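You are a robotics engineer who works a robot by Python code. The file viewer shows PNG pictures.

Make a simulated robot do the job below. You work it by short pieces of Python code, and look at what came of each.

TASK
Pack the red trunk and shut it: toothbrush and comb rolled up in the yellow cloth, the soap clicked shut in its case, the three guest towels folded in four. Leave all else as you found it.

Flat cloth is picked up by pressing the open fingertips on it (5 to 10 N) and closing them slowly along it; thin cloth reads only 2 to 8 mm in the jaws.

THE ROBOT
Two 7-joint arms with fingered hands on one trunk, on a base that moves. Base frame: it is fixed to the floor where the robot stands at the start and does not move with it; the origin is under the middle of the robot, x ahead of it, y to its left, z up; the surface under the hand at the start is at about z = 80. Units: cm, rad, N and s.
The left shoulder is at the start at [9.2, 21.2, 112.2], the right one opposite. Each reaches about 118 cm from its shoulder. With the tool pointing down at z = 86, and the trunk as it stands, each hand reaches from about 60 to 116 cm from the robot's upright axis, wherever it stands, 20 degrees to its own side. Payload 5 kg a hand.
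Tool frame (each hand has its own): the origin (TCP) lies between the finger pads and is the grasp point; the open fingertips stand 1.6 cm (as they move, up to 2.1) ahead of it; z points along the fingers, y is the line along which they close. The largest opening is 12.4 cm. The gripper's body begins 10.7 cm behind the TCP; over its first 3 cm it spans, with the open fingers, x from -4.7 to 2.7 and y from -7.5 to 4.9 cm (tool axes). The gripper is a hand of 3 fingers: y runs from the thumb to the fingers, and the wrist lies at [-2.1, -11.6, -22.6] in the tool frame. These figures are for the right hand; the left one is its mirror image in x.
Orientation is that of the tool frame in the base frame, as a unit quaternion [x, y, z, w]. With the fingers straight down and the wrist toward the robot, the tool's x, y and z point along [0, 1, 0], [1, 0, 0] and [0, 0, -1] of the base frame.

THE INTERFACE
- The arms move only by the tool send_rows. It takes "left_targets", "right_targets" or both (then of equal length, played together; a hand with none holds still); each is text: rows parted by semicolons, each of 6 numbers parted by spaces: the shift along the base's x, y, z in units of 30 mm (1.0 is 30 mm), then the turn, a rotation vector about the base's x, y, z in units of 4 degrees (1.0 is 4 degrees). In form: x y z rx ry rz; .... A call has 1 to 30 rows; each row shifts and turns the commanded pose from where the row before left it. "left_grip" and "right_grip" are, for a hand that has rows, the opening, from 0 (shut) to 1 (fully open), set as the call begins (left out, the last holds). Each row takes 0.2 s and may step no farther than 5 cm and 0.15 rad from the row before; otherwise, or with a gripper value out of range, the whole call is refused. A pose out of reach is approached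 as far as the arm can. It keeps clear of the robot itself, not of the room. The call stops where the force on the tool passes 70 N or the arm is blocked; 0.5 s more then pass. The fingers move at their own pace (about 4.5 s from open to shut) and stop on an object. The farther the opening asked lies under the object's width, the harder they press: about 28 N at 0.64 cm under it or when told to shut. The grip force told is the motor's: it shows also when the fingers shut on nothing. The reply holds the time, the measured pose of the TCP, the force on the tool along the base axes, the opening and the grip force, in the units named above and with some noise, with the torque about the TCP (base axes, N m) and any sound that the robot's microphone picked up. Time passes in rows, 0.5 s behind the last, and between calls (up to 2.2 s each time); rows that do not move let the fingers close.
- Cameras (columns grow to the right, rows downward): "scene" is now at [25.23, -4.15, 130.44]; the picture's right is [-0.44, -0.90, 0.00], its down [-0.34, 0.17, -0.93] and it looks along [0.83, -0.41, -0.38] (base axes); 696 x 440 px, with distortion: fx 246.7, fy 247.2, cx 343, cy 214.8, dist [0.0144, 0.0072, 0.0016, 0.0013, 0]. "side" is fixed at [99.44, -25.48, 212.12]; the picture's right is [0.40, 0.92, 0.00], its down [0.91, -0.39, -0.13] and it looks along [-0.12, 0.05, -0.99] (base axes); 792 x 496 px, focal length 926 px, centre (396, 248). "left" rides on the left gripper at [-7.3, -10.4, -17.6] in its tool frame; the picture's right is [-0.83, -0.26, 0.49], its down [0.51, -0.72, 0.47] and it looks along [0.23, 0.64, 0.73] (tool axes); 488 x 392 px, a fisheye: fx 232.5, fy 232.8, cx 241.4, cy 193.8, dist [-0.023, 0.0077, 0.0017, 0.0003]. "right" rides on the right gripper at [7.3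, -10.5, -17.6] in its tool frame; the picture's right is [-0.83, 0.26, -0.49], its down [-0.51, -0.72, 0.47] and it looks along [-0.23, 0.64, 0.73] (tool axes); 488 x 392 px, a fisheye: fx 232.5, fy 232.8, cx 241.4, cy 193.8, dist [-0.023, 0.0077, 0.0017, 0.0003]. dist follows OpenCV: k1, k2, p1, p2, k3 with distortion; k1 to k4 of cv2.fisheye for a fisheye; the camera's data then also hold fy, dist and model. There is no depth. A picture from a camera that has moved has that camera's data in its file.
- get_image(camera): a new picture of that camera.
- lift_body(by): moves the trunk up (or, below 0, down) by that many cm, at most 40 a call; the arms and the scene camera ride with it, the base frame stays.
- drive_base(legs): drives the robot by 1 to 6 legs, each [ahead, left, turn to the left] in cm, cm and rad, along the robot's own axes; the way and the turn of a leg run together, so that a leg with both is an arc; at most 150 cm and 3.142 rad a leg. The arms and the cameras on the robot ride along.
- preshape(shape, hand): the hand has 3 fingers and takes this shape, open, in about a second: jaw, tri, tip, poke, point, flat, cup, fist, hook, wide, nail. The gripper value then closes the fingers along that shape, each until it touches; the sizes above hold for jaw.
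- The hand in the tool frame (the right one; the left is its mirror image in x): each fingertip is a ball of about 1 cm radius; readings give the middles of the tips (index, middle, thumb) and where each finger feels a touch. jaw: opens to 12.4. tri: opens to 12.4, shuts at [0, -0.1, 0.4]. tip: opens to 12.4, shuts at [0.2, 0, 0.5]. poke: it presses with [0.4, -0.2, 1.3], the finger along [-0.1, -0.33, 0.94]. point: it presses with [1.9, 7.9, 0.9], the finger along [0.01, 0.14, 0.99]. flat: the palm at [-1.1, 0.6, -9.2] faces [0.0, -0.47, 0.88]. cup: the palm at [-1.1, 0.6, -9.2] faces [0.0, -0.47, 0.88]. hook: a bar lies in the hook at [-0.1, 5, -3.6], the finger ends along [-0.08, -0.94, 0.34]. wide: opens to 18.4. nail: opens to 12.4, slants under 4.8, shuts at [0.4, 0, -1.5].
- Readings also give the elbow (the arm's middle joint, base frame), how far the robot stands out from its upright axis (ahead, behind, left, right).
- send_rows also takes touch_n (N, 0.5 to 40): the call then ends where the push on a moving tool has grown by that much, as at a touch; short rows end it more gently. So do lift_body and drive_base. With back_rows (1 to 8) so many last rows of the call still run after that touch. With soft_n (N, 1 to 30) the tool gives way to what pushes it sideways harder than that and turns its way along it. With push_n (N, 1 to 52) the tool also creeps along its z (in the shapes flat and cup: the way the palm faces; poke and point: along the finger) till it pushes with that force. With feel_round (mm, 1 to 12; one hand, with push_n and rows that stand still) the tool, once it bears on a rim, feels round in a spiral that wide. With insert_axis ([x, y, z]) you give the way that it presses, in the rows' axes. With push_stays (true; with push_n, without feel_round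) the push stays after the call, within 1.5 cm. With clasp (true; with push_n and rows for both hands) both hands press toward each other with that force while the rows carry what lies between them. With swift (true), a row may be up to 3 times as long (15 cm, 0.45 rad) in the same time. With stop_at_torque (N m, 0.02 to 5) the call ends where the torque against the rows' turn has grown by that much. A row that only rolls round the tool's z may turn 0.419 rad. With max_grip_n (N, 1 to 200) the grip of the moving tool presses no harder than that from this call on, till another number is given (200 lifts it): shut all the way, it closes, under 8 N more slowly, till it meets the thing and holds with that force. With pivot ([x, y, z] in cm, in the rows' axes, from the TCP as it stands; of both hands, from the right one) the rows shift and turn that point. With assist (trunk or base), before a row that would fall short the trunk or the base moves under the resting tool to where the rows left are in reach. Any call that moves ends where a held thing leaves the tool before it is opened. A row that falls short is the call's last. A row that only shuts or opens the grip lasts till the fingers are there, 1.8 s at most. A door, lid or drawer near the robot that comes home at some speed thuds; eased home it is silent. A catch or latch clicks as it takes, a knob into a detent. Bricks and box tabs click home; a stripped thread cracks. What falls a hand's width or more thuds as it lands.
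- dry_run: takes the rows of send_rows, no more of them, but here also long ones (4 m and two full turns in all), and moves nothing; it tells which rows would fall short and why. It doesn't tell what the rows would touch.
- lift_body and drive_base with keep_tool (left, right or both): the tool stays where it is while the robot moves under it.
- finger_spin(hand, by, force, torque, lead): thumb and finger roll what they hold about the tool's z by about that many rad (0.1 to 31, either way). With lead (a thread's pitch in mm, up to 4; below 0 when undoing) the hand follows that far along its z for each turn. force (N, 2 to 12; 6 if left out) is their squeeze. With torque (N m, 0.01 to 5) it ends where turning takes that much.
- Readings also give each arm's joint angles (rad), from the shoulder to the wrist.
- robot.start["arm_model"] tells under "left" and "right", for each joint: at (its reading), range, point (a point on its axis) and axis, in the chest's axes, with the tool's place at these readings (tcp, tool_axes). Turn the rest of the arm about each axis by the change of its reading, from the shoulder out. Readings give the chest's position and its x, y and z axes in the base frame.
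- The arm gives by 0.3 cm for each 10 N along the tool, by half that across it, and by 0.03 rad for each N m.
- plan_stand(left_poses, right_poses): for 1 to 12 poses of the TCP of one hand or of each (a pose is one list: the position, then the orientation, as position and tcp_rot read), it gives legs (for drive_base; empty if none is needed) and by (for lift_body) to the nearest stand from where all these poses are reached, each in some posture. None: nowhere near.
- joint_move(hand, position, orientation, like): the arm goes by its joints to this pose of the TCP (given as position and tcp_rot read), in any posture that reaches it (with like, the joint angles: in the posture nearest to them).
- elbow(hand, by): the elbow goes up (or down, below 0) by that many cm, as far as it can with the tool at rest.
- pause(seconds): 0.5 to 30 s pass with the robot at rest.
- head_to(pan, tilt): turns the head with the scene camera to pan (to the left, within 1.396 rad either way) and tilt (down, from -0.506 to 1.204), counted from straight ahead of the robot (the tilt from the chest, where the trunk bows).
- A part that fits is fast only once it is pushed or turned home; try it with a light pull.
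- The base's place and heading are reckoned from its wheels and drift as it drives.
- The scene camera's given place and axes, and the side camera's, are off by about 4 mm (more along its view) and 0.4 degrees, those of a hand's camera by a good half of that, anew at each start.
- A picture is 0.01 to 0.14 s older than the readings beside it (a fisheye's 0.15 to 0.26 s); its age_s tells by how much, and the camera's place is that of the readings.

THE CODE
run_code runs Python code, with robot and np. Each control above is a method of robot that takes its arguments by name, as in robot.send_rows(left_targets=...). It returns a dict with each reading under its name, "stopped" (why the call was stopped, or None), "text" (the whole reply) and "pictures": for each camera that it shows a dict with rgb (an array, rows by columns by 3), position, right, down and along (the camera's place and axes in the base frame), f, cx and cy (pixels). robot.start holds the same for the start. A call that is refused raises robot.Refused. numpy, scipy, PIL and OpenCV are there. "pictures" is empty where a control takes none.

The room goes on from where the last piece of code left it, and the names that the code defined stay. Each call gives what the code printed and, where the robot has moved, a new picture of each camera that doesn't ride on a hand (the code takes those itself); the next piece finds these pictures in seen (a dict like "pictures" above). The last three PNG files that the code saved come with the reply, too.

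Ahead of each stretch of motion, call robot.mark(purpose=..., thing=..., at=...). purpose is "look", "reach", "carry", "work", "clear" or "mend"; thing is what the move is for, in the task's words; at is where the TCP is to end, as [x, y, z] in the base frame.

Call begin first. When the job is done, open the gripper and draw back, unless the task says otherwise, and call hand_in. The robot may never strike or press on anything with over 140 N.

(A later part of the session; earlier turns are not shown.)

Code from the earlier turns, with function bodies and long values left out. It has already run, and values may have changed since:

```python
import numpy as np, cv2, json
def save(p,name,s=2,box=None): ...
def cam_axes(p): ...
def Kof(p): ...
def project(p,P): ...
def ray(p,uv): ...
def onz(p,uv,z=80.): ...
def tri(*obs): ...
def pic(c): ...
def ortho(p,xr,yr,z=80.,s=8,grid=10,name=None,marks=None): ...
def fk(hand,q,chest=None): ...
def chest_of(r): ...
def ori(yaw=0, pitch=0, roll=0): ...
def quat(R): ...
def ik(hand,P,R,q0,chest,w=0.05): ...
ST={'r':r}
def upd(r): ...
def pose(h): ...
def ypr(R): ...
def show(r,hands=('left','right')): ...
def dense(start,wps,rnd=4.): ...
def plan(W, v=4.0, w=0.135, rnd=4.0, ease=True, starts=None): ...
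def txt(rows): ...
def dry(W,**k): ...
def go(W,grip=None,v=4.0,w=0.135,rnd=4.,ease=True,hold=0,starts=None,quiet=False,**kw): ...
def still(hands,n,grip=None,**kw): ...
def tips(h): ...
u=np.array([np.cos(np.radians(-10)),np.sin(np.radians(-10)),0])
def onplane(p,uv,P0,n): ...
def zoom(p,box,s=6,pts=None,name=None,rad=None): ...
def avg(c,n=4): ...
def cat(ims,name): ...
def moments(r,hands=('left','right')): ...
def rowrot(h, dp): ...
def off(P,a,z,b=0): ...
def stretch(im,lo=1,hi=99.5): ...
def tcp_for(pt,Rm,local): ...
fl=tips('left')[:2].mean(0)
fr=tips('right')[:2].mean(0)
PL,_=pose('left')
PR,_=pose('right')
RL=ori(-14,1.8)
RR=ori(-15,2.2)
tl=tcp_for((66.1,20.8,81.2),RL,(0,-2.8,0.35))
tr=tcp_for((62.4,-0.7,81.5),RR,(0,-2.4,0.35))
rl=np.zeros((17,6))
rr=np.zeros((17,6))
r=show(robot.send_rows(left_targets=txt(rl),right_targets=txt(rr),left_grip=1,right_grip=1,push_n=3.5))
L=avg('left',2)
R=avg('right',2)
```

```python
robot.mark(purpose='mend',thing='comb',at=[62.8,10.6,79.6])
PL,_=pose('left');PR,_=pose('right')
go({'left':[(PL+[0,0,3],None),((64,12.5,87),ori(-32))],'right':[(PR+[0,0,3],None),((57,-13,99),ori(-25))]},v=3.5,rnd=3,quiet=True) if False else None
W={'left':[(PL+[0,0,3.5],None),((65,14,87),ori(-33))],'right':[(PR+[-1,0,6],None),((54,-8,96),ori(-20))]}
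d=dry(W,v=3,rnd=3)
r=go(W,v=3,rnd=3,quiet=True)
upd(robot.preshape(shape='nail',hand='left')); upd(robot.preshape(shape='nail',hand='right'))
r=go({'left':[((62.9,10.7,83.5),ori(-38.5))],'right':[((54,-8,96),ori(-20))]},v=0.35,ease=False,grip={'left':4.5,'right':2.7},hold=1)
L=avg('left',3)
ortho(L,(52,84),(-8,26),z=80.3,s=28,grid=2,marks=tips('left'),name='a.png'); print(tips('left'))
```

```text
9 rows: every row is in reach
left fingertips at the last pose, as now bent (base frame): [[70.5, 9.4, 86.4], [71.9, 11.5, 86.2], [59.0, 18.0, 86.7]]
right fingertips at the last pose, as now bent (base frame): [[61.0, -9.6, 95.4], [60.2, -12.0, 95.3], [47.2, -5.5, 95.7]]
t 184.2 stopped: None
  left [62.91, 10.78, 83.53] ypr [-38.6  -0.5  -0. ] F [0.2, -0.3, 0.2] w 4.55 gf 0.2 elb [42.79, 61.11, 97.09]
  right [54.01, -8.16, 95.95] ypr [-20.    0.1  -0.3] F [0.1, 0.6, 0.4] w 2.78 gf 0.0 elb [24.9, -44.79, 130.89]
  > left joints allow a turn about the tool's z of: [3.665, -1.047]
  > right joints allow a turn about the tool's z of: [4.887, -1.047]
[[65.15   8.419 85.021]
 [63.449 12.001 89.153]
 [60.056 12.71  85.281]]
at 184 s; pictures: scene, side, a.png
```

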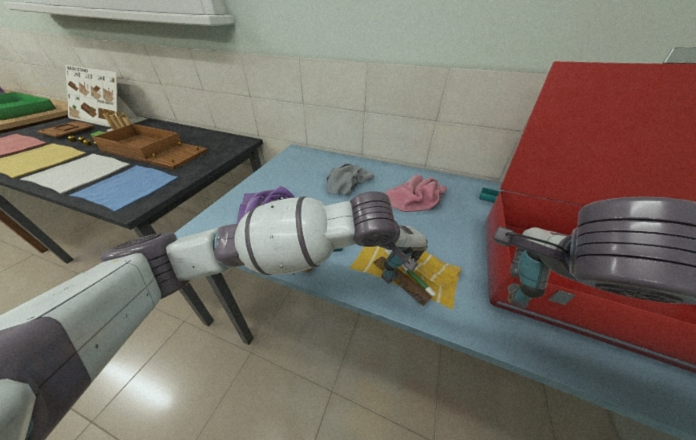

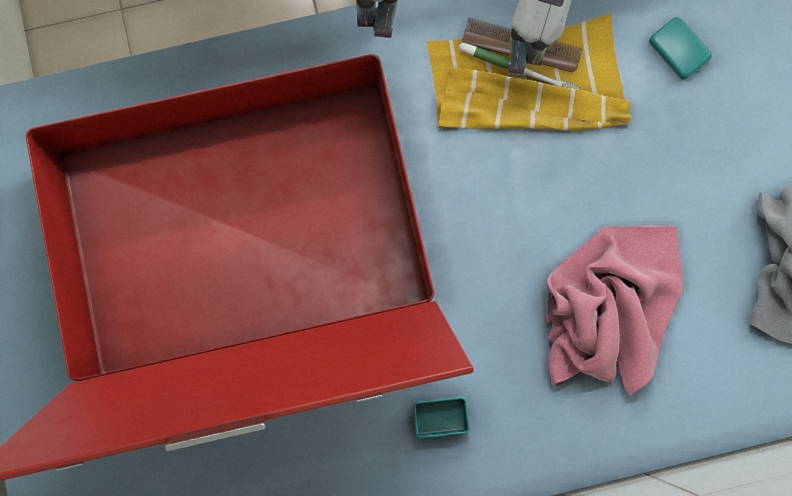

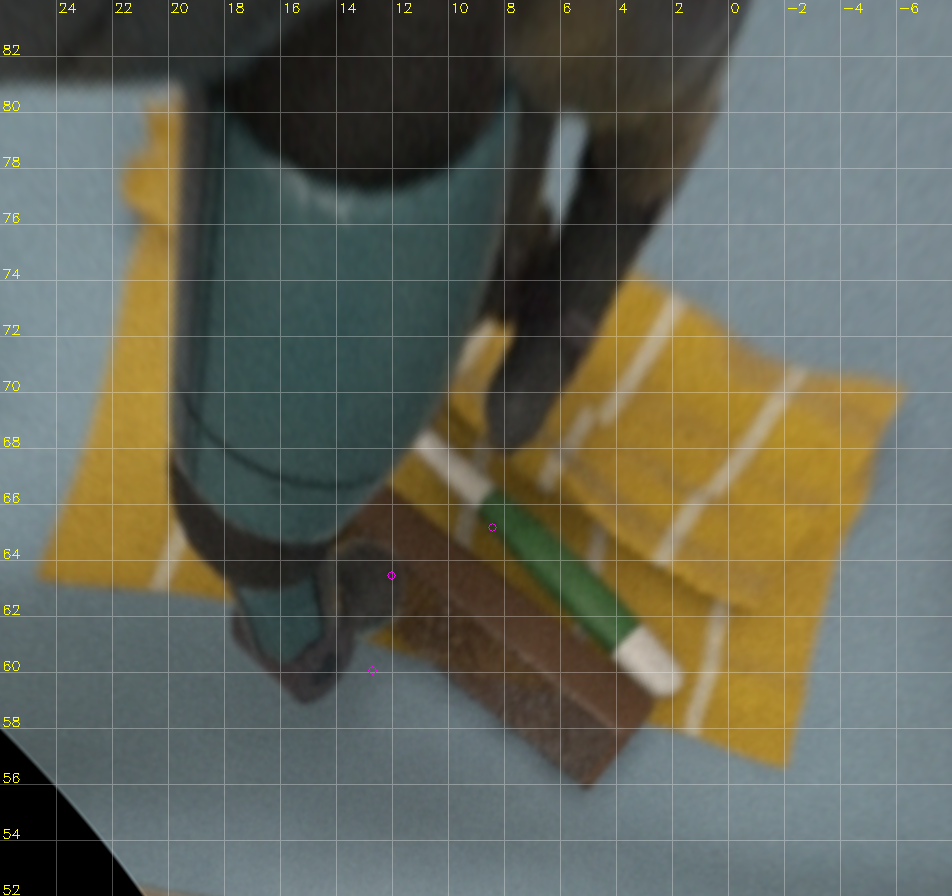

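```python
D=avg('side',3)
cat([zoom(D,(350,35,410,95),8),zoom(D,(405,275,485,385),5),zoom(D,(10,105,70,165),8)],'b.png')
TK={}
def set_trunk(FL,BL):
    FL=np.array([FL[0],FL[1],80.]);BL=np.array([BL[0],BL[1],80.]); a=(BL-FL)/np.linalg.norm(BL-FL); b=np.array([a[1],-a[0],0])
    TK.update(o=FL,a=a,b=b,D=34.0,Wd=48.0,H=12.7,ang=105.)
c=onz(D,[(381,53),(435,301),(26,130)],92.7); print(c, np.linalg.norm(c[0]-c[1]),np.linalg.norm(c[0]-c[2]))
set_trunk(c[0]+[-.3,.4,0],c[1]+[-.3,.4,0])
def boxd(q,lo,hi):
    d=np.maximum(np.maximum(np.array(lo)-q,q-np.array(hi)),0); return np.linalg.norm(d,axis=-1)
def trunk_dist(P,lid=True):
    q=np.c_[(P-TK['o'])@TK['a'],(P-TK['o'])@TK['b'],P[:,2]-80]; Dp,Wd,H=TK['D'],TK['Wd'],TK['H']
    d=np.min([boxd(q,(-.3,0,0),(.5,Wd,H)),boxd(q,(Dp-.5,0,0),(Dp,Wd,H)),boxd(q,(0,0,0),(Dp,.5,H)),boxd(q,(0,Wd-.5,0),(Dp,Wd,H))],0)
    if lid:
        t=np.radians(TK['ang']); e=np.array([-np.cos(t),np.sin(t)]); n=np.array([np.sin(t),np.cos(t)]); k=np.c_[q[:,0]-Dp,q[:,2]-H]
        d=np.minimum(d,boxd(np.c_[k@e,q[:,1],k@n],(0,0,0),(Dp+2,Wd,1)))
    return d
def spheres(h,w):
    t=w/2+1; b=min(t+4,7.3+w*0.15)-1.3
    S=[(.85,t,.5,1.0),(-1.6,t,.5,1.0),(0,-t,.4,1.1),(.9,(t+b)/2+.5,-2,1.3),(-1.7,(t+b)/2+.5,-2,1.3),(1,b,-4.3,1.4),(-2,b,-4.3,1.4),(1,3.6,-10.5,1.6),(-2.4,3.6,-10.5,1.6),
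       (0,-min(t+2,7.2),-2,1.4),(0,-5.3,-7.5,2.7),(-1,-1,-12,3.9),(-1.5,-5,-16,4),(-2.1,-11.6,-22.6,5.8),(7.3,-10.5,-17.6,2.3)]
    S=np.array(S)
    if h=='left': S[:,0]*=-1
    return S
def clear(W,rnd=4.,w=None,starts=None,lid=True):
    out={}
    for h in W:
        p,Rs=dense((starts or {}).get(h) or pose(h),W[h],rnd); ww=ST['r'][h+'_gripper_width'] if w is None else w
        S=spheres(h,ww); best=(99,)
        for i in range(0,len(p),4):
            C=p[i]+S[:,:3]@Rs[i].as_matrix().T; d=trunk_dist(C,lid)-S[:,3]
            dw=(124.5-C@u)-S[:,3]; d=np.minimum(d,dw); d[9:]=np.minimum(d[9:],C[9:,2]-80-S[9:,3]+0.3)
            if d.min()<best[0]: best=(round(float(d.min()),1),int(d.argmin()),round(i/100,2))
        out[h]=best
    return out
print((np.array([130.3,21.7,0])@u))
robot.mark(purpose='mend',thing='comb',at=[64.2,12.9,79.6])
go({'left':[((64.2,12.9,81.3),ori(-38.5))]},v=1.2,grip={'left':4.2},quiet=True)
r=go({'left':[((64.2,12.9,78.8),ori(-38.5))]},v=0.3,ease=False,touch_n=3)
L=avg('left',2);zoom(L,(180,150,400,340),4,name='a.png')
```

```text
[[ 60.285 -10.725  92.7  ]
 [ 93.558 -17.447  92.7  ]
 [ 51.335 -58.004  92.7  ]] 33.94511666777859 48.118618152953346
124.55228476211835
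t 187.8 stopped: stopped in row 8 (left hand): the force on the tool changed by as much as was asked; the commanded pose now lies on the row's line, as far along as the tool got
  left [64.25, 12.89, 79.67] ypr [-38.6   0.3   0. ] F [0.1, 0.2, 1.1] w 4.23 gf 0.0 elb [40.99, 62.98, 96.4]
  > left_touch: [[-0.4, 4.2, -0.89], -, -]
  > left joints allow a turn about the tool's z of: [3.665, -2.094]
  > stopped in row 8 (left hand): the force on the tool changed by as much as was asked; the commanded pose now lies on the row's line, as far along as the tool got
at 188 s; pictures: scene, side, b.png, a.png
```

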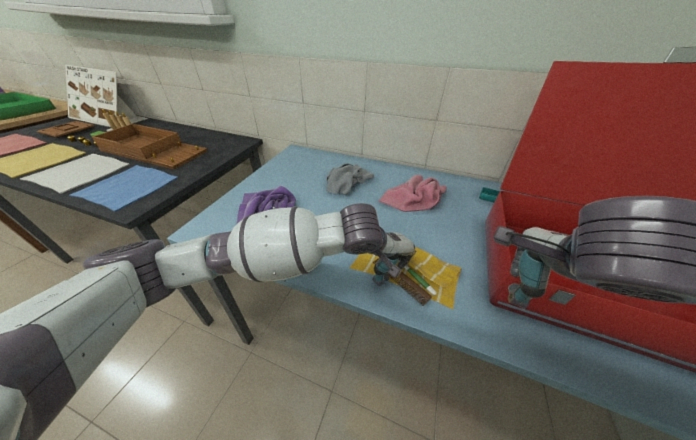

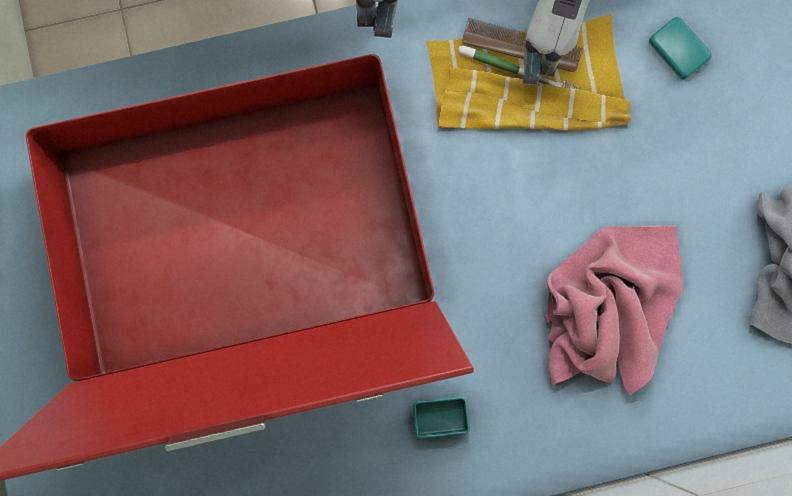

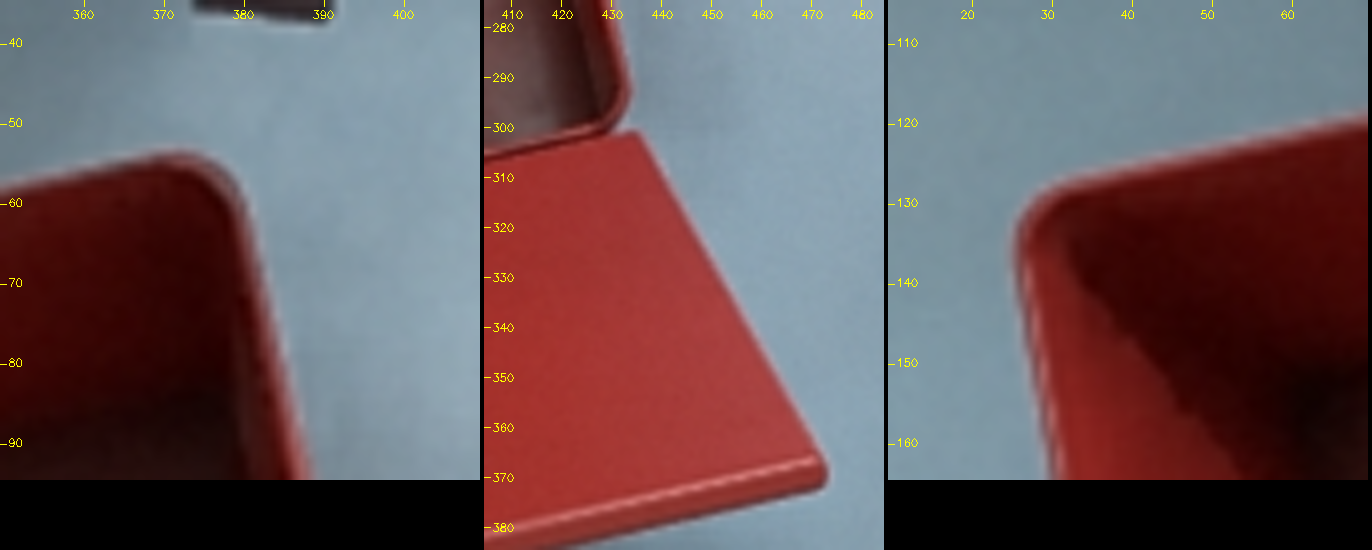

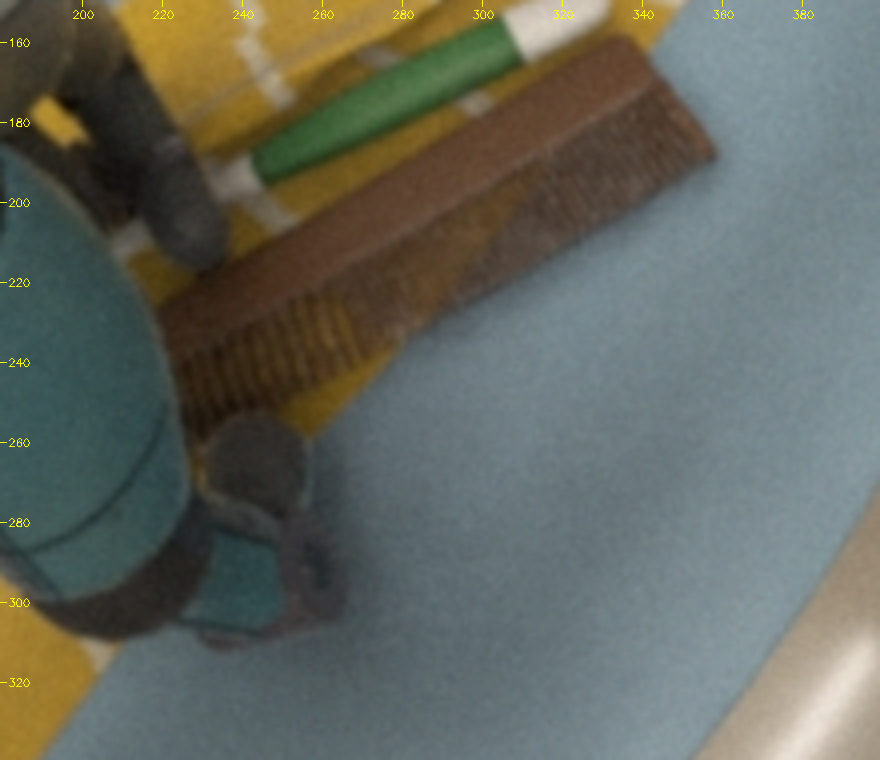

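```python
r=still(['left'],6,grip={'left':3.6},push_n=3,max_grip_n=7)
r=still(['left'],6,grip={'left':0},push_n=3,max_grip_n=7)
p,Rm=pose('left')
r=go({'left':[(p+[0,0,4],None)]},v=0.8,ease=False)
L=avg('left',2);zoom(L,(150,120,400,340),4,name='a.png')
```

```text
t 190.4 stopped: stopped in row 6 (left hand): the held thing left the tool; the commanded pose is now the measured one
  left [64.21, 12.91, 79.52] ypr [-38.4   0.3   0. ] F [0.0, 0.1, 0.7] w 3.74 gf 0.1 elb [40.99, 62.98, 96.4]
  > left_mean force: [0.28, 0.01, 2.41]
  > right_mean force: [0.1, 0.52, 0.19]
  > left joints allow a turn about the tool's z of: [3.665, -2.094]
  > stopped in row 6 (left hand): the held thing left the tool; the commanded pose is now the measured one
t 192.9 stopped: None
  left [64.22, 12.88, 79.54] ypr [-38.4   0.3   0. ] F [0.3, -0.1, 2.6] w 3.33 gf 7.4 elb [41.01, 63.01, 96.29]
  > left_mean force: [0.21, -0.15, 2.92]
  > left_touch: [[0.05, 2.1, -0.69], -, [0.32, -2.01, -0.58]]
  > right_mean force: [0.09, 0.56, 0.19]
  > left joints allow a turn about the tool's z of: [3.665, -2.094]
t 194.5 stopped: None
  left [64.23, 12.92, 83.47] ypr [-38.4   0.3   0. ] F [-0.3, -0.1, -0.3] w 3.31 gf 7.1 elb [42.01, 62.88, 97.7]
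  > left_touch: [[0.21, 2.02, -0.7], -, [0.2, -2.01, -0.61]]
  > left joints allow a turn about the tool's z of: [3.665, -1.047]
at 194 s; pictures: scene, side, a.png
```

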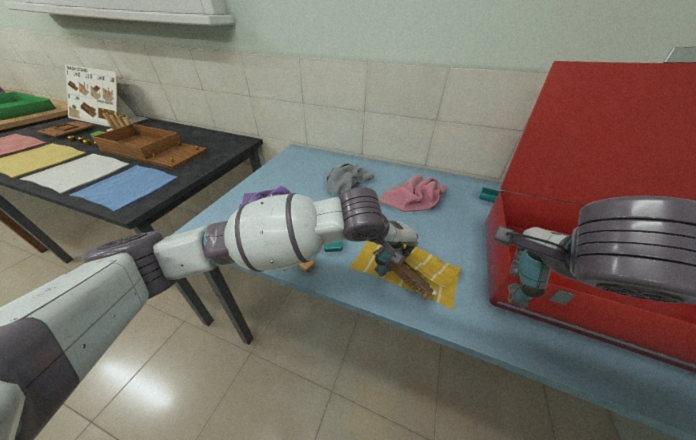

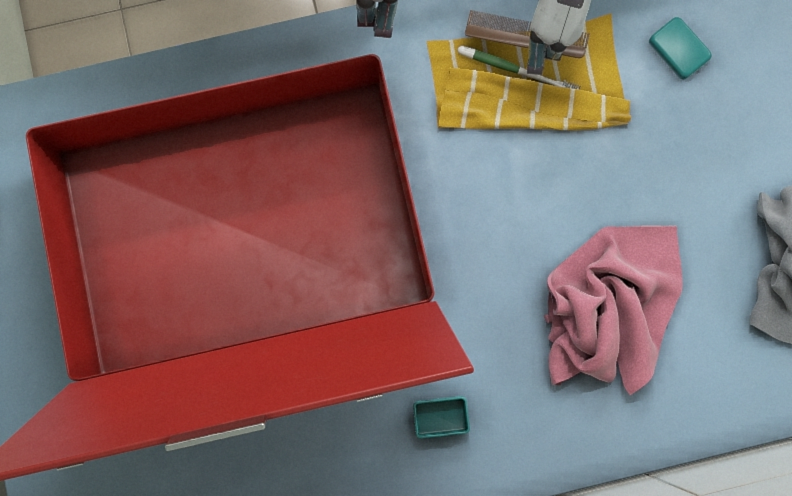

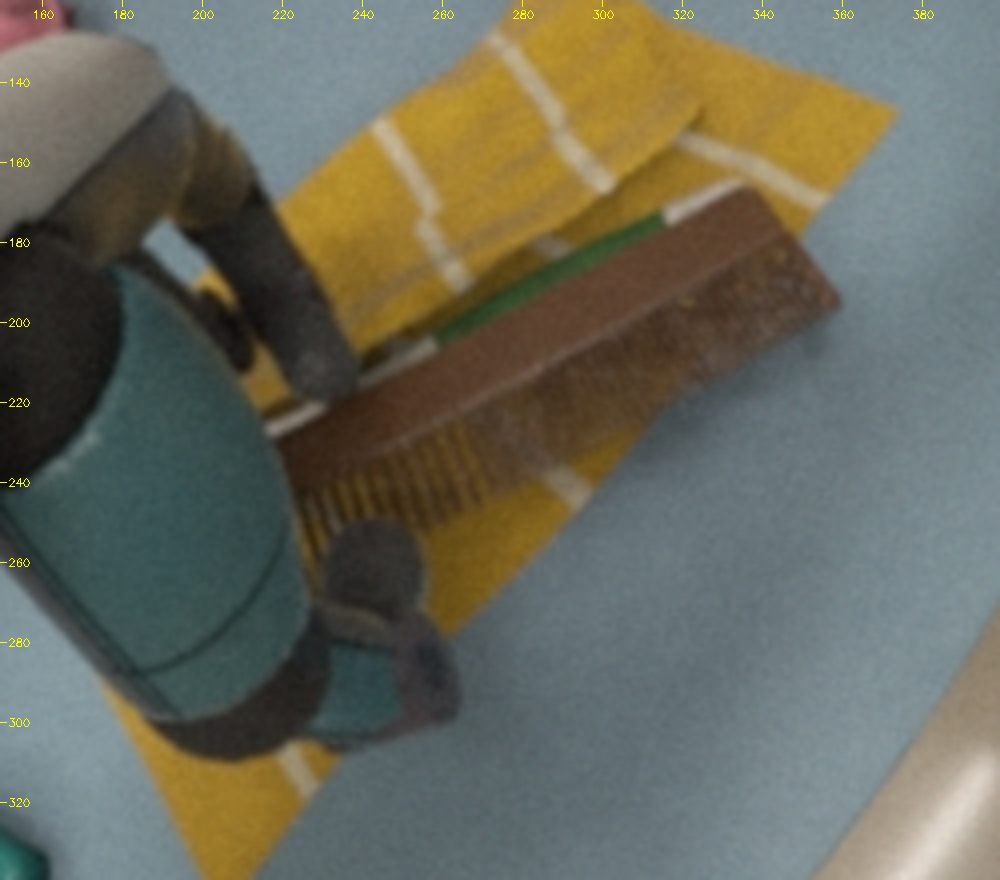

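```python
robot.mark(purpose='mend',thing='comb and toothbrush, set aside',at=[86.5,41.5,79.5])
W={'left':[((74,28,88),ori(-25)),((86.5,41.5,85),ori(-12)),((86.5,41.5,80.3),None)],'right':[((56,-4,96),ori(-27)),((64.5,7.5,90),ori(-43)),((64.9,8.2,84),ori(-44))]}
print(clear(W,rnd=6)); d=dry(W,rnd=6,v=3.5)
if 'every row' in d['text']:
    r=go(W,rnd=6,v=3.5)
    r=go({'left':[((86.5,41.5,78.9),ori(-12))]},v=0.2,ease=False,touch_n=1.5)
    still(['left'],3,grip={'left':4.7})
    R=avg('right',3)
    ortho(R,(52,84),(-8,26),z=80.8,s=28,grid=2,marks=tips('right'),name='a.png'); print(tips('right'))
```

```text
{'left': (1.2, 9, 3.0), 'right': (3.5, 1, 0.32)}
14 rows: every row is in reach
left fingertips at the last pose, as now bent (base frame): [[89.0, 40.6, 81.8], [86.6, 42.8, 87.4], [83.7, 41.8, 81.9]]
right fingertips at the last pose, as now bent (base frame): [[67.0, 6.9, 85.4], [63.7, 7.6, 89.7], [63.3, 10.2, 85.7]]
t 197.6 stopped: None
  left [86.5, 41.54, 80.22] ypr [-12.    0.2   0.4] F [-0.2, -0.3, -0.1] w 3.31 gf 6.9 elb [38.41, 70.2, 102.2]
  right [64.95, 8.26, 84.02] ypr [-44.   -0.3  -0. ] F [0.4, 0.4, 0.1] w 2.78 gf 0.1 elb [45.1, -24.58, 124.49]
  > left_touch: [[0.24, 2.06, -0.54], -, [0.2, -1.93, -0.58]]
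  > left joints allow a turn about the tool's z of: [2.967, -2.793]
  > right joints allow a turn about the tool's z of: [4.363, -1.571]
t 199.3 stopped: stopped in row 6 (left hand): the force on the tool changed by as much as was asked; the commanded pose now lies on the row's line, as far along as the tool got
  left [86.54, 41.45, 79.44] ypr [-11.9   0.   -0.3] F [0.2, -0.3, 0.2] w 3.31 gf 6.6 elb [38.4, 70.03, 101.82]
  > left_touch: [[0.16, 2.11, -0.59], -, [0.27, -1.94, -0.63]]
  > left joints allow a turn about the tool's z of: [2.967, -2.793]
  > stopped in row 6 (left hand): the force on the tool changed by as much as was asked; the commanded pose now lies on the row's line, as far along as the tool got
t 200.9 stopped: None
  left [86.54, 41.44, 79.45] ypr [-12.    0.   -0.3] F [0.0, -0.2, 0.1] w 4.81 gf 0.0 elb [38.41, 69.99, 101.9]
  > left_mean force: [0.07, -0.14, 0.04]
  > right_mean force: [0.11, 0.35, 0.03]
  > left joints allow a turn about the tool's z of: [2.967, -2.793]
[[67.034  6.956 85.459]
 [63.749  7.583 89.762]
 [63.264 10.175 85.781]]
at 201 s; pictures: scene, side, a.png
```

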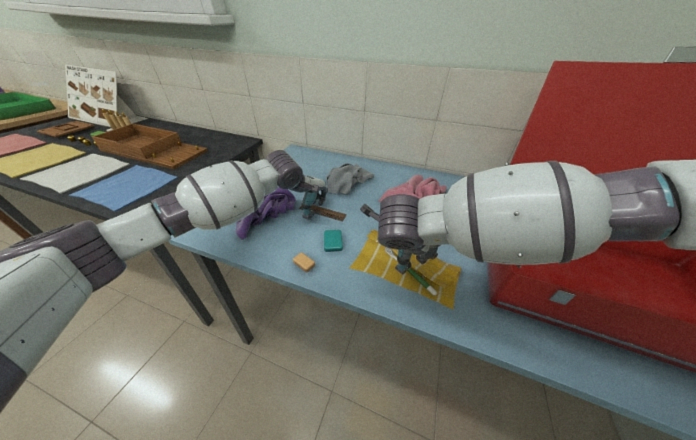

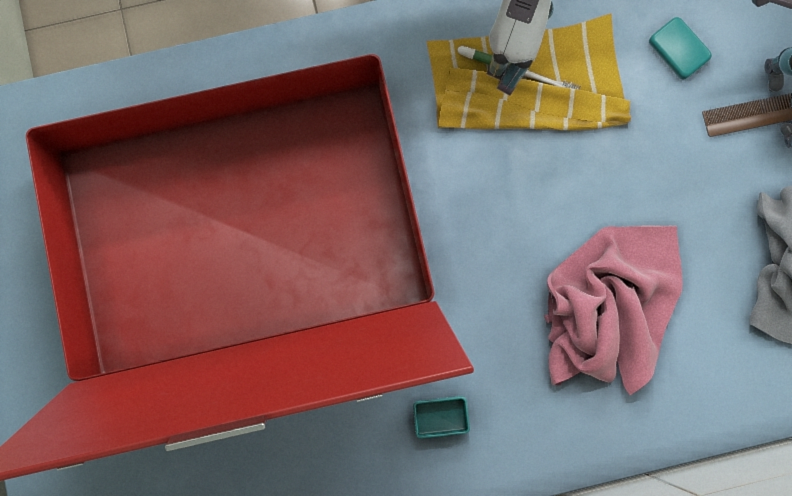

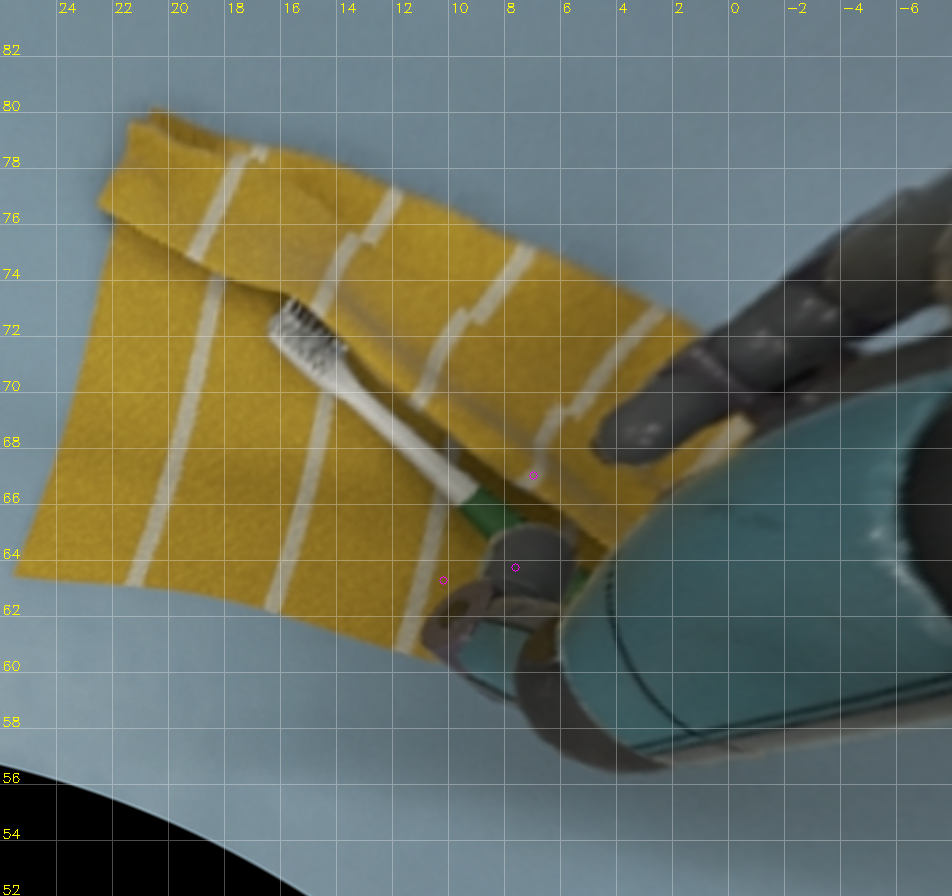

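```python
PL,_=pose('left')
W={'left':[(PL+[0,0,6],None),((76,35,91),ori(-45))],'right':[((64.25,7.55,82.5),ori(-44)),((64.25,7.55,80.7),ori(-44))]}
r=go(W,v=3,rnd=4,grip={'right':2.1},quiet=True)
r=go({'right':[((64.25,7.55,79),ori(-44))]},v=0.3,ease=False,touch_n=3)
r=still(['right'],7,grip={'right':0},push_n=3,max_grip_n=7)
if 0.4<r['right_gripper_width']<2.2:
    p,_=pose('right'); r=go({'right':[(p+[-0.3,0.3,4],None)]},v=0.8,ease=False)
R=avg('right',2);zoom(R,(90,120,340,340),4,name='a.png')
```

```text
t 204.6 stopped: stopped in row 6 (right hand): the force on the tool changed by as much as was asked; the commanded pose now lies on the row's line, as far along as the tool got
  right [64.33, 7.47, 79.68] ypr [-43.9   0.3  -0.2] F [0.0, 0.4, 1.3] w 2.12 gf 0.0 elb [45.32, -24.48, 121.9]
  > right joints allow a turn about the tool's z of: [4.363, -1.571]
  > stopped in row 6 (right hand): the force on the tool changed by as much as was asked; the commanded pose now lies on the row's line, as far along as the tool got
t 207.6 stopped: None
  right [64.18, 7.47, 79.65] ypr [-43.9   0.2  -0.2] F [0.6, -0.1, 2.7] w 0.64 gf 7.0 elb [45.32, -24.48, 121.9]
  > left_mean force: [0.11, -0.31, -0.16]
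  > right_mean force: [0.47, -0.21, 2.9]
  > right_touch: [[0.38, 0.37, -1.14], -, [0.18, -0.82, -1.23]]
  > right joints allow a turn about the tool's z of: [4.363, -1.571]
t 209.3 stopped: None
  right [63.96, 7.84, 83.48] ypr [-43.9   0.2  -0.2] F [0.1, 0.3, -0.3] w 0.61 gf 7.6 elb [44.89, -24.9, 124.11]
  > right_touch: [[0.39, 0.35, -1.06], -, [0.2, -0.76, -1.1]]
  > right joints allow a turn about the tool's z of: [4.363, -1.571]
at 209 s; pictures: scene, side, a.png
```

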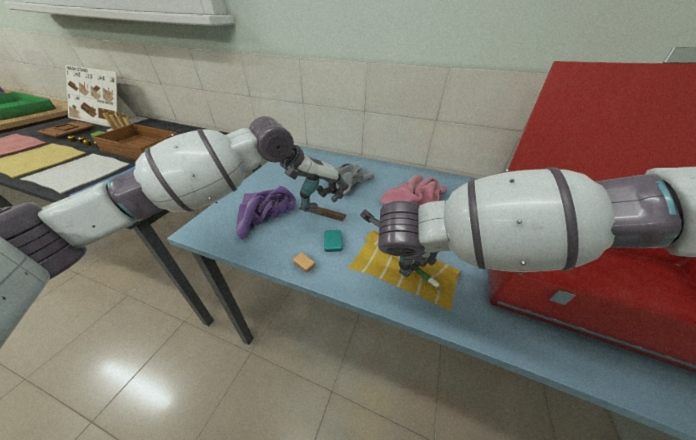

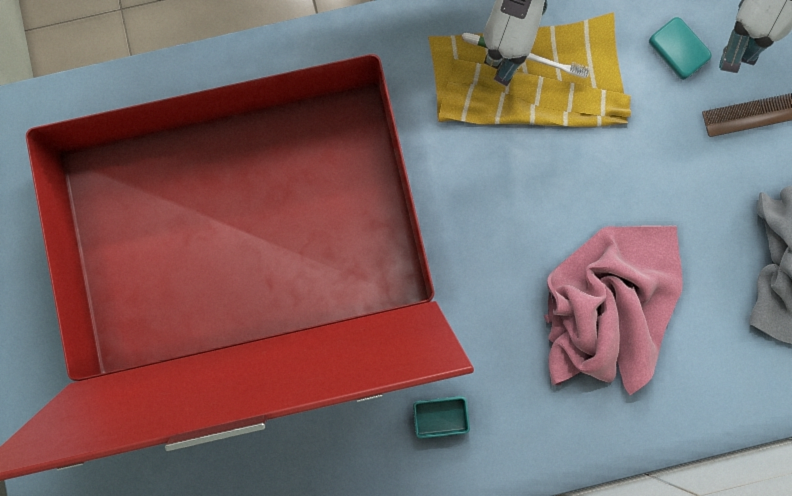

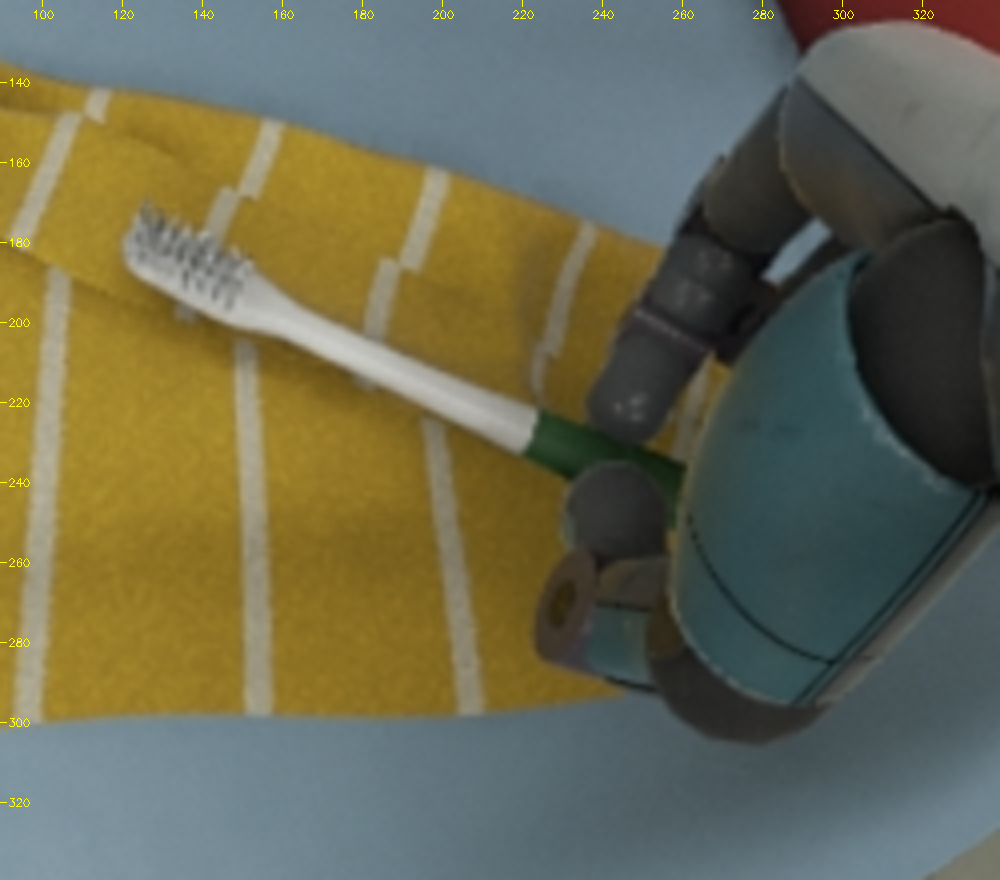

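```python
W={'right':[((53,0,86),ori(-22)),((49.6,-20,84),ori(-10)),((49.6,-20,80.4),None)]}
print(clear(W,rnd=6,w=2.5)); d=dry(W,rnd=6,v=3.5)
if 'every row' in d['text'] and clear(W,rnd=6,w=2.5)['right'][0]>0.8:
    r=go(W,rnd=6,v=3.5,quiet=True)
    r=go({'right':[((49.6,-20,79.1),ori(-10))]},v=0.2,ease=False,touch_n=1.5)
    still(['right'],3,grip={'right':2.6})
    PB,_=pose('right')
    r=go({'right':[(PB+[0,0,4],None),((50,-10,98),ori(10))]},v=3.5)
    S=avg('scene',3);D=avg('side',3);ortho(D,(50,90),(-12,30),z=80.2,s=22,grid=2,name='a.png')
```

```text
{'right': (1.3, 9, 3.0)}
12 rows: every row is in reach
right fingertips at the last pose, as now bent (base frame): [[50.8, -19.6, 81.8], [49.1, -21.3, 87.5], [48.1, -19.5, 82.1]]
t 213.9 stopped: stopped in row 6 (right hand): the force on the tool changed by as much as was asked; the commanded pose now lies on the row's line, as far along as the tool got
  right [49.59, -19.96, 79.7] ypr [-9.8  0.1 -0.1] F [-0.1, 0.3, 0.4] w 0.61 gf 7.2 elb [11.19, -51.0, 119.5]
  > right_touch: [[0.37, 0.34, -1.08], -, [0.16, -0.85, -1.12]]
  > right joints allow a turn about the tool's z of: [5.236, -0.698]
  > stopped in row 6 (right hand): the force on the tool changed by as much as was asked; the commanded pose now lies on the row's line, as far along as the tool got
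t 215.7 stopped: None
  right [49.61, -20.06, 79.69] ypr [-9.8  0.1 -0.1] F [-0.1, 0.4, 0.5] w 2.67 gf 0.1 elb [11.12, -51.0, 119.48]
  > left_mean force: [-0.07, -0.4, -0.19]
  > right_mean force: [-0.11, 0.57, 0.66]
  > right_touch: [[0.93, 1.82, -0.46], -, -]
  > right joints allow a turn about the tool's z of: [5.236, -0.698]
t 217.8 stopped: None
  right [49.94, -9.97, 98.04] ypr [10.1  0.3  0.2] F [-0.1, 0.4, -0.2] w 2.7 gf 0.0 elb [13.5, -50.19, 125.69]
  > right joints allow a turn about the tool's z of: [5.411, -0.524]
at 218 s; pictures: scene, side, a.png
```

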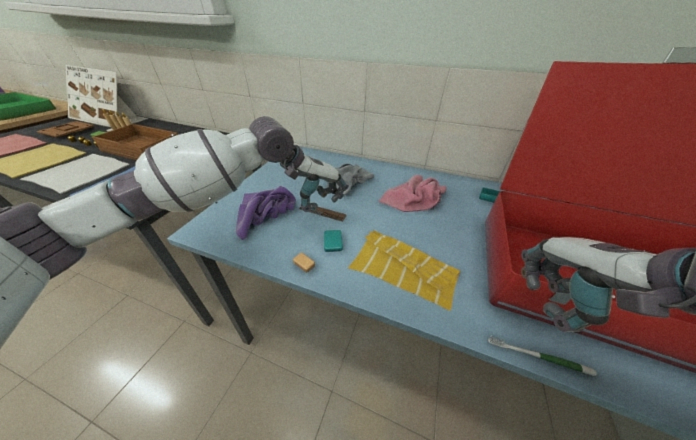

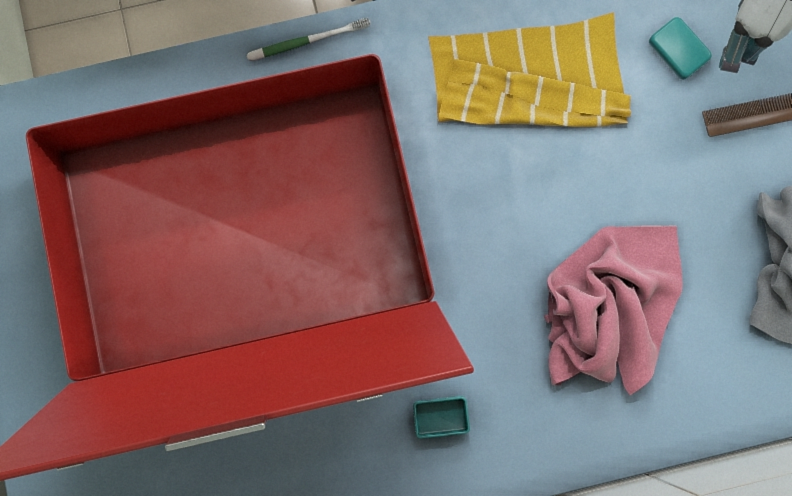

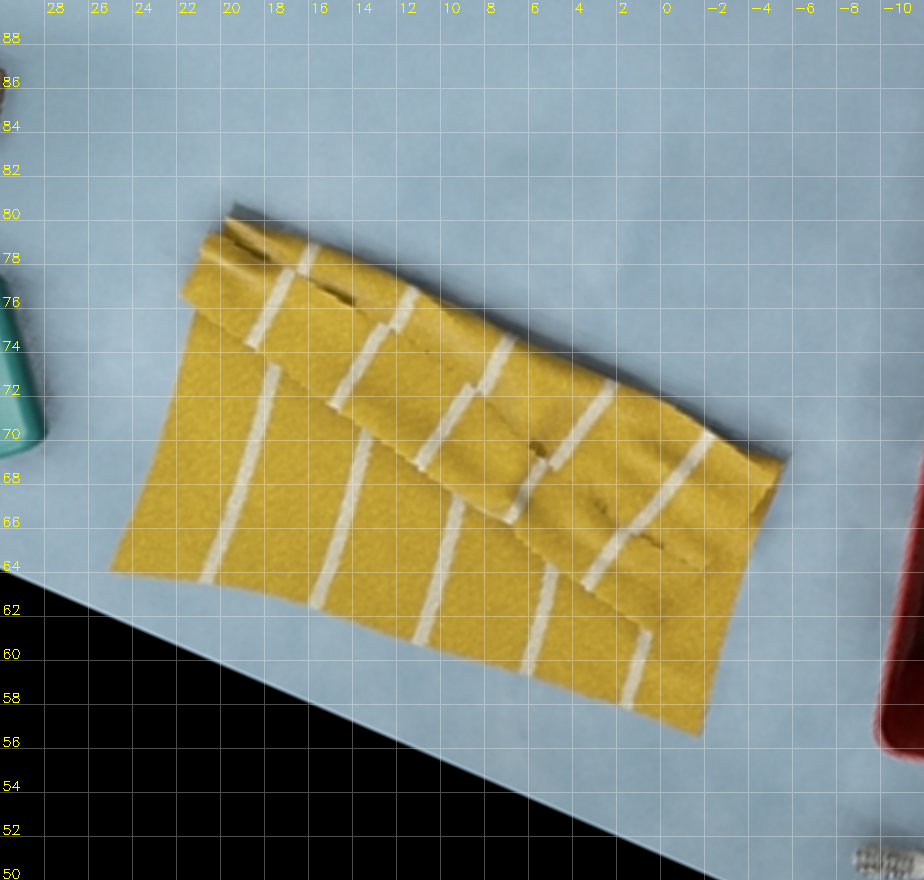

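```python
robot.mark(purpose='mend',thing='near corners of the yellow cloth',at=[61,11.5,81.6])
upd(robot.preshape(shape='tip',hand='left')); upd(robot.preshape(shape='tip',hand='right'))
W={'left':[((68,27,89),ori(-80)),((63.9,20.7,85),ori(-99))],'right':[((55,-1,95),ori(45)),((58.4,2.35,85),ori(72))]}
print(clear(W,rnd=6,w=8)); d=dry(W,rnd=6,v=1.3,w=.07)
if 'every row' in d['text']:
    r=go(W,rnd=6,v=1.3,w=.07,grip={'left':4,'right':4}); moments(r)
    L=avg('left',2);R=avg('right',2);S=avg('scene',2);D=avg('side',2)
    cat([L['rgb'],R['rgb']],'a.png')
    T=np.r_[tips('left')[[0,2]],tips('right')[[0,2]]]; print(T)
    cat([zoom(S,(340,220,480,320),6,T,rad=1),zoom(D,(410,0,650,140),3.5,T,rad=1)],'b.png')
```

```text
{'left': (5.9, 9, 2.0), 'right': (4.8, 1, 0.2)}
19 rows: right hand would fall short: row 13, 14, 15, 16, 17, 18, 19 (row 13: joint 7 at its end (1 is at the shoulder); short by 0.3 cm and 0.017 rad; another posture of the arm reaches the last pose; with assist the robot looks for a place from which the rows are in reach)
left fingertips at the last pose, as now bent (base frame): [[62.8, 13.7, 84.7], [65.2, 20.9, 90.7], [65.0, 27.8, 84.8]]
right fingertips at the last pose, as now bent (base frame): [[60.6, 9.0, 84.7], [59.5, 1.6, 90.7], [56.1, -4.4, 84.8]]
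at 220 s; pictures: scene, side
```

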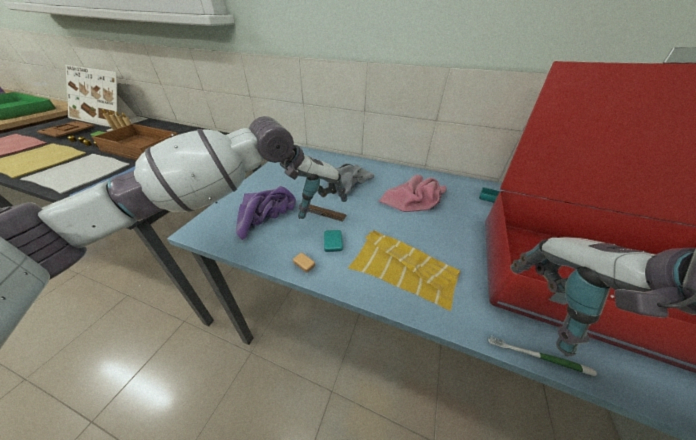

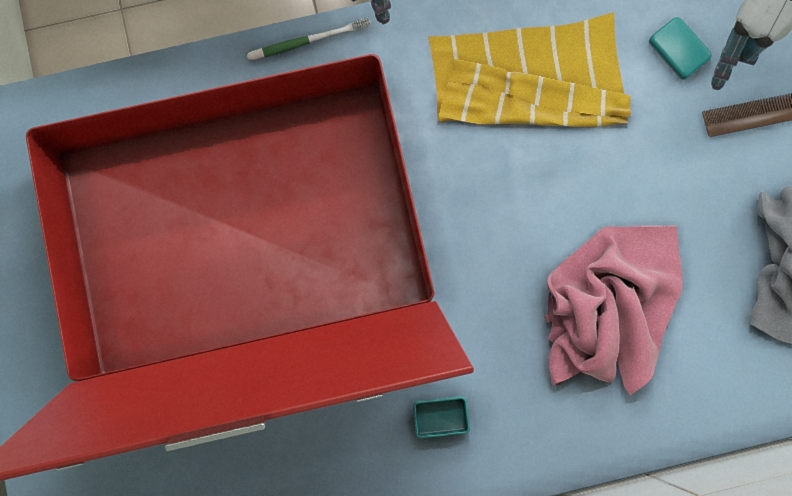

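```python
r=ST['r']; CH=chest_of(r); ql=np.array(r['left_joint angles']); qr=np.array(r['right_joint angles']); print(ql,qr)
def flip(q): 
    q=q.copy(); q[4]+= -np.pi if q[4]>0 else np.pi; q[5]*=-1; q[6]+= -np.pi if q[6]>0 else np.pi; return q
for name,q0 in (('now',qr),('flip',flip(qr))):
    print(name)
    for P,yw,pt in (((58,2,82),72,0),((85,-1,82),80,0),((70,0,82),-10,0),((70,0,82),-60,0),((70,0,83),-10,35),((50,-20,80),-10,0),((75,-35,83),-10,0),((90,-38,125),-10,60),((75,5,112),80,0)):
        q,e=ik('right',np.array(P,float),ori(yw,pt),q0,CH); print(' ',P,yw,pt,'%.1f'%e,q.round(2),fk('right',q,CH)[2][3].round())
```

```text
[ 1.447  1.026 -0.888  1.827  1.271 -1.114  0.03 ] [ 2.421  1.237 -1.948  2.445 -2.101  1.061 -2.094]
now
  (58, 2, 82) 72 0 3.8 [ 2.52  0.6  -2.55  2.06 -1.81  0.13 -2.98] [ 36. -34. 135.]
  (85, -1, 82) 80 0 6.5 [ 2.25  0.29 -2.55  1.02 -2.84 -0.81 -1.9 ] [ 46. -22. 125.]
  (70, 0, 82) -10 0 0.0 [ 2.07  0.67 -1.91  1.92 -2.39  1.16 -1.58] [ 37. -36. 119.]
  (70, 0, 82) -60 0 0.0 [ 2.09  0.45 -1.92  1.77 -2.14  1.65 -0.84] [ 43. -28. 120.]
  (70, 0, 83) -10 35 3.8 [ 2.4   0.27 -2.55  2.06 -2.84  1.42 -0.68] [ 45. -21. 133.]
  (50, -20, 80) -10 0 0.0 [ 2.11  1.3  -2.08  2.31 -2.61  1.01 -1.71] [ 11. -51. 119.]
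  (75, -35, 83) -10 0 0.0 [ 2.16  1.03 -2.    1.56 -2.04  0.7  -2.28] [ 23. -47. 121.]
  (90, -38, 125) -10 60 0.0 [ 1.47  0.79 -0.45  1.56 -2.84  0.59 -2.53] [ 27. -41. 103.]
  (75, 5, 112) 80 0 16.4 [ 2.69  0.6  -2.13  1.93 -1.57  0.51 -2.98] [ 33. -33. 143.]
flip
  (58, 2, 82) 72 0 0.0 [ 1.97  0.88 -1.79  1.96  1.64 -0.71 -0.43] [ 30. -43. 116.]
  (85, -1, 82) 80 0 0.0 [ 1.79  0.4  -1.34  0.95  1.87 -1.2  -1.15] [ 43. -26. 108.]
  (70, 0, 82) -10 0 0.0 [ 2.07  0.67 -1.91  1.92  0.75 -1.16  1.56] [ 37. -36. 119.]
  (70, 0, 82) -60 0 0.0 [ 2.01  0.48 -1.82  1.77  0.94 -1.71  2.25] [ 43. -29. 117.]
  (70, 0, 83) -10 35 0.0 [ 1.96  0.67 -2.05  2.08 -0.1  -1.42  1.97] [ 37. -36. 114.]
  (50, -20, 80) -10 0 0.0 [ 2.1   1.3  -2.08  2.31  0.53 -1.01  1.43] [ 11. -51. 119.]
  (75, -35, 83) -10 0 0.0 [ 2.16  1.03 -2.    1.56  1.1  -0.7   0.86] [ 23. -47. 121.]
  (90, -38, 125) -10 60 0.0 [ 2.1   1.06 -1.48  1.56 -0.05 -0.52  1.57] [ 22. -47. 122.]
  (75, 5, 112) 80 0 0.0 [ 2.29  0.57 -1.59  1.42  2.15 -1.19 -0.75] [ 40. -33. 129.]
at 220 s; pictures: none, as the robot has not moved
```

```python
def jsim(h,q0,q1,w=12.4):
    S=spheres(h,w); out=[]
    for t in np.linspace(0,1,11):
        p,T,pts,_=fk(h,q0+(q1-q0)*t,CH); C=p+S[:,:3]@T.T
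        out.append(np.r_[p,(trunk_dist(C)-S[:,3]).min(),(C[:,2]-S[:,3]).min(),pts[3]])
    return np.array(out).round(1)
for P,yw in (((57,3,100),60),((57,4,95),68)):
    q,e=ik('right',np.array(P,float),ori(yw),flip(qr),CH); print(P,e,q); print(jsim('right',qr,q))
```

```text
(57, 3, 100) 0.0002856767521185473 [ 2.246  0.929 -1.72   2.121  1.649 -0.858 -0.012]
[[ 50.   -9.9  98.    4.4  96.5  13.6 -50.2 125.7]
 [ 46.5  -0.9  99.6   9.6  95.9  15.  -49.8 125.9]
 [ 45.3   6.4 105.3  15.5  99.2  16.5 -49.3 126. ]
 [ 47.5  10.7 112.6  19.9 104.1  17.9 -48.8 126.1]
 [ 52.8  11.7 118.9  22.7 108.4  19.3 -48.3 126.2]
 [ 59.7   9.8 121.8  23.9 111.5  20.8 -47.7 126.1]
 [ 65.9   6.5 120.5  21.2 112.2  22.2 -47.1 126.1]
 [ 69.5   3.2 115.6  18.2 110.2  23.5 -46.4 125.9]
 [ 69.    1.3 108.8  16.2 106.7  24.9 -45.7 125.8]
 [ 64.5   1.3 102.9   9.5 100.8  26.2 -45.  125.5]
 [ 57.    3.  100.   10.6  98.5  27.6 -44.2 125.3]]
(57, 4, 95) 0.0003320835866774729 [ 2.141  0.898 -1.711  2.079  1.677 -0.833 -0.205]
[[ 50.   -9.9  98.    4.4  96.5  13.6 -50.2 125.7]
 [ 46.4  -1.   99.1   9.4  95.4  15.2 -49.8 125.8]
 [ 45.2   6.3 104.3  15.1  98.3  16.9 -49.3 125.7]
 [ 47.4  10.8 111.2  18.9 102.8  18.5 -48.7 125.5]
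 [ 52.9  11.9 117.   21.3 106.6  20.1 -48.1 125.3]
 [ 60.1  10.2 119.4  21.9 109.   21.7 -47.5 125. ]
 [ 66.7   7.  117.4  18.7 108.8  23.2 -46.8 124.5]
 [ 70.3   3.8 111.7  14.9 106.7  24.7 -46.  124. ]
 [ 69.7   2.  104.4  13.  101.7  26.2 -45.2 123.5]
 [ 64.8   2.1  98.    6.5  96.3  27.7 -44.3 122.8]
 [ 57.    4.   95.    8.4  93.5  29.1 -43.4 122.1]]
at 220 s; pictures: none, as the robot has not moved
```

```python
q,e=ik('right',np.array((57,2,97.)),ori(65),flip(qr),CH)
r=show(robot.joint_move(hand='right',position=[57,2,97],orientation=quat(ori(65)),like=q.tolist()),['right']); print(r['right_joint angles'])
W={'left':[((68,29,89),ori(-80)),((63.9,20.7,85),ori(-99))],'right':[((57.7,1.5,91),ori(69)),((58.4,2.35,85),ori(72))]}
print(clear(W,rnd=6,w=8)); d=dry(W,rnd=6,v=1.3,w=.06)
if 'every row' in d['text']:
    r=go(W,rnd=6,v=1.3,w=.06,grip={'left':4,'right':4}); moments(r)
    L=avg('left',2);R=avg('right',2);S=avg('scene',2);D=avg('side',2)
    cat([L['rgb'],R['rgb']],'a.png')
    T=np.r_[tips('left')[[0,2]],tips('right')[[0,2]]]; print(T)
    cat([zoom(S,(340,220,480,320),6,T,rad=1),zoom(D,(410,0,650,140),3.5,T,rad=1)],'b.png')
```

```text
t 228.2 stopped: None
  right [56.98, 1.99, 97.02] ypr [64.9  0.  -0.2] F [0.3, 0.3, 0.0] w 11.66 gf 0.2 elb [27.3, -44.7, 121.28]
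[2.121, 0.946, -1.632, 2.096, 1.665, -0.892, -0.162]
{'left': (5.9, 9, 2.0), 'right': (5.4, 10, 1.92)}
20 rows: every row is in reach
left fingertips at the last pose, as now bent (base frame): [[62.8, 13.7, 84.7], [65.2, 20.9, 90.7], [65.0, 27.8, 84.8]]
right fingertips at the last pose, as now bent (base frame): [[60.6, 9.0, 84.7], [59.6, 1.6, 90.7], [56.1, -4.5, 84.8]]
t 232.7 stopped: None
  left [63.94, 20.72, 84.96] ypr [-98.8  -0.2   0.1] F [-0.2, -0.3, 0.0] w 4.03 gf 0.0 elb [41.2, 66.6, 100.91]
  right [58.47, 2.34, 85.03] ypr [72.1 -0.1  0.2] F [0.1, 0.3, 0.1] w 4.12 gf 0.1 elb [29.3, -43.0, 115.68]
  > left joints allow a turn about the tool's z of: [2.618, -3.142]
  > right joints allow a turn about the tool's z of: [2.967, -2.967]
   left tool F [-0.152  0.327 -0.002] M [0.051 0.002 0.   ] y of load nan [[-0.07, 3.0, 0.48], [1.26, -0.44, -5.76], [0.01, -3.13, 0.27]]
   right tool F [-0.002  0.316 -0.101] M [ 0.076  0.007 -0.01 ] y of load nan [[0.08, 2.91, 0.5], [-1.31, -0.38, -5.69], [-0.07, -3.13, 0.26]]
[[63.411 17.768 84.467]
 [64.431 23.812 84.703]
 [59.288  5.132 84.523]
 [57.571 -0.66  84.778]]
at 233 s; pictures: scene, side, a.png, b.png
```

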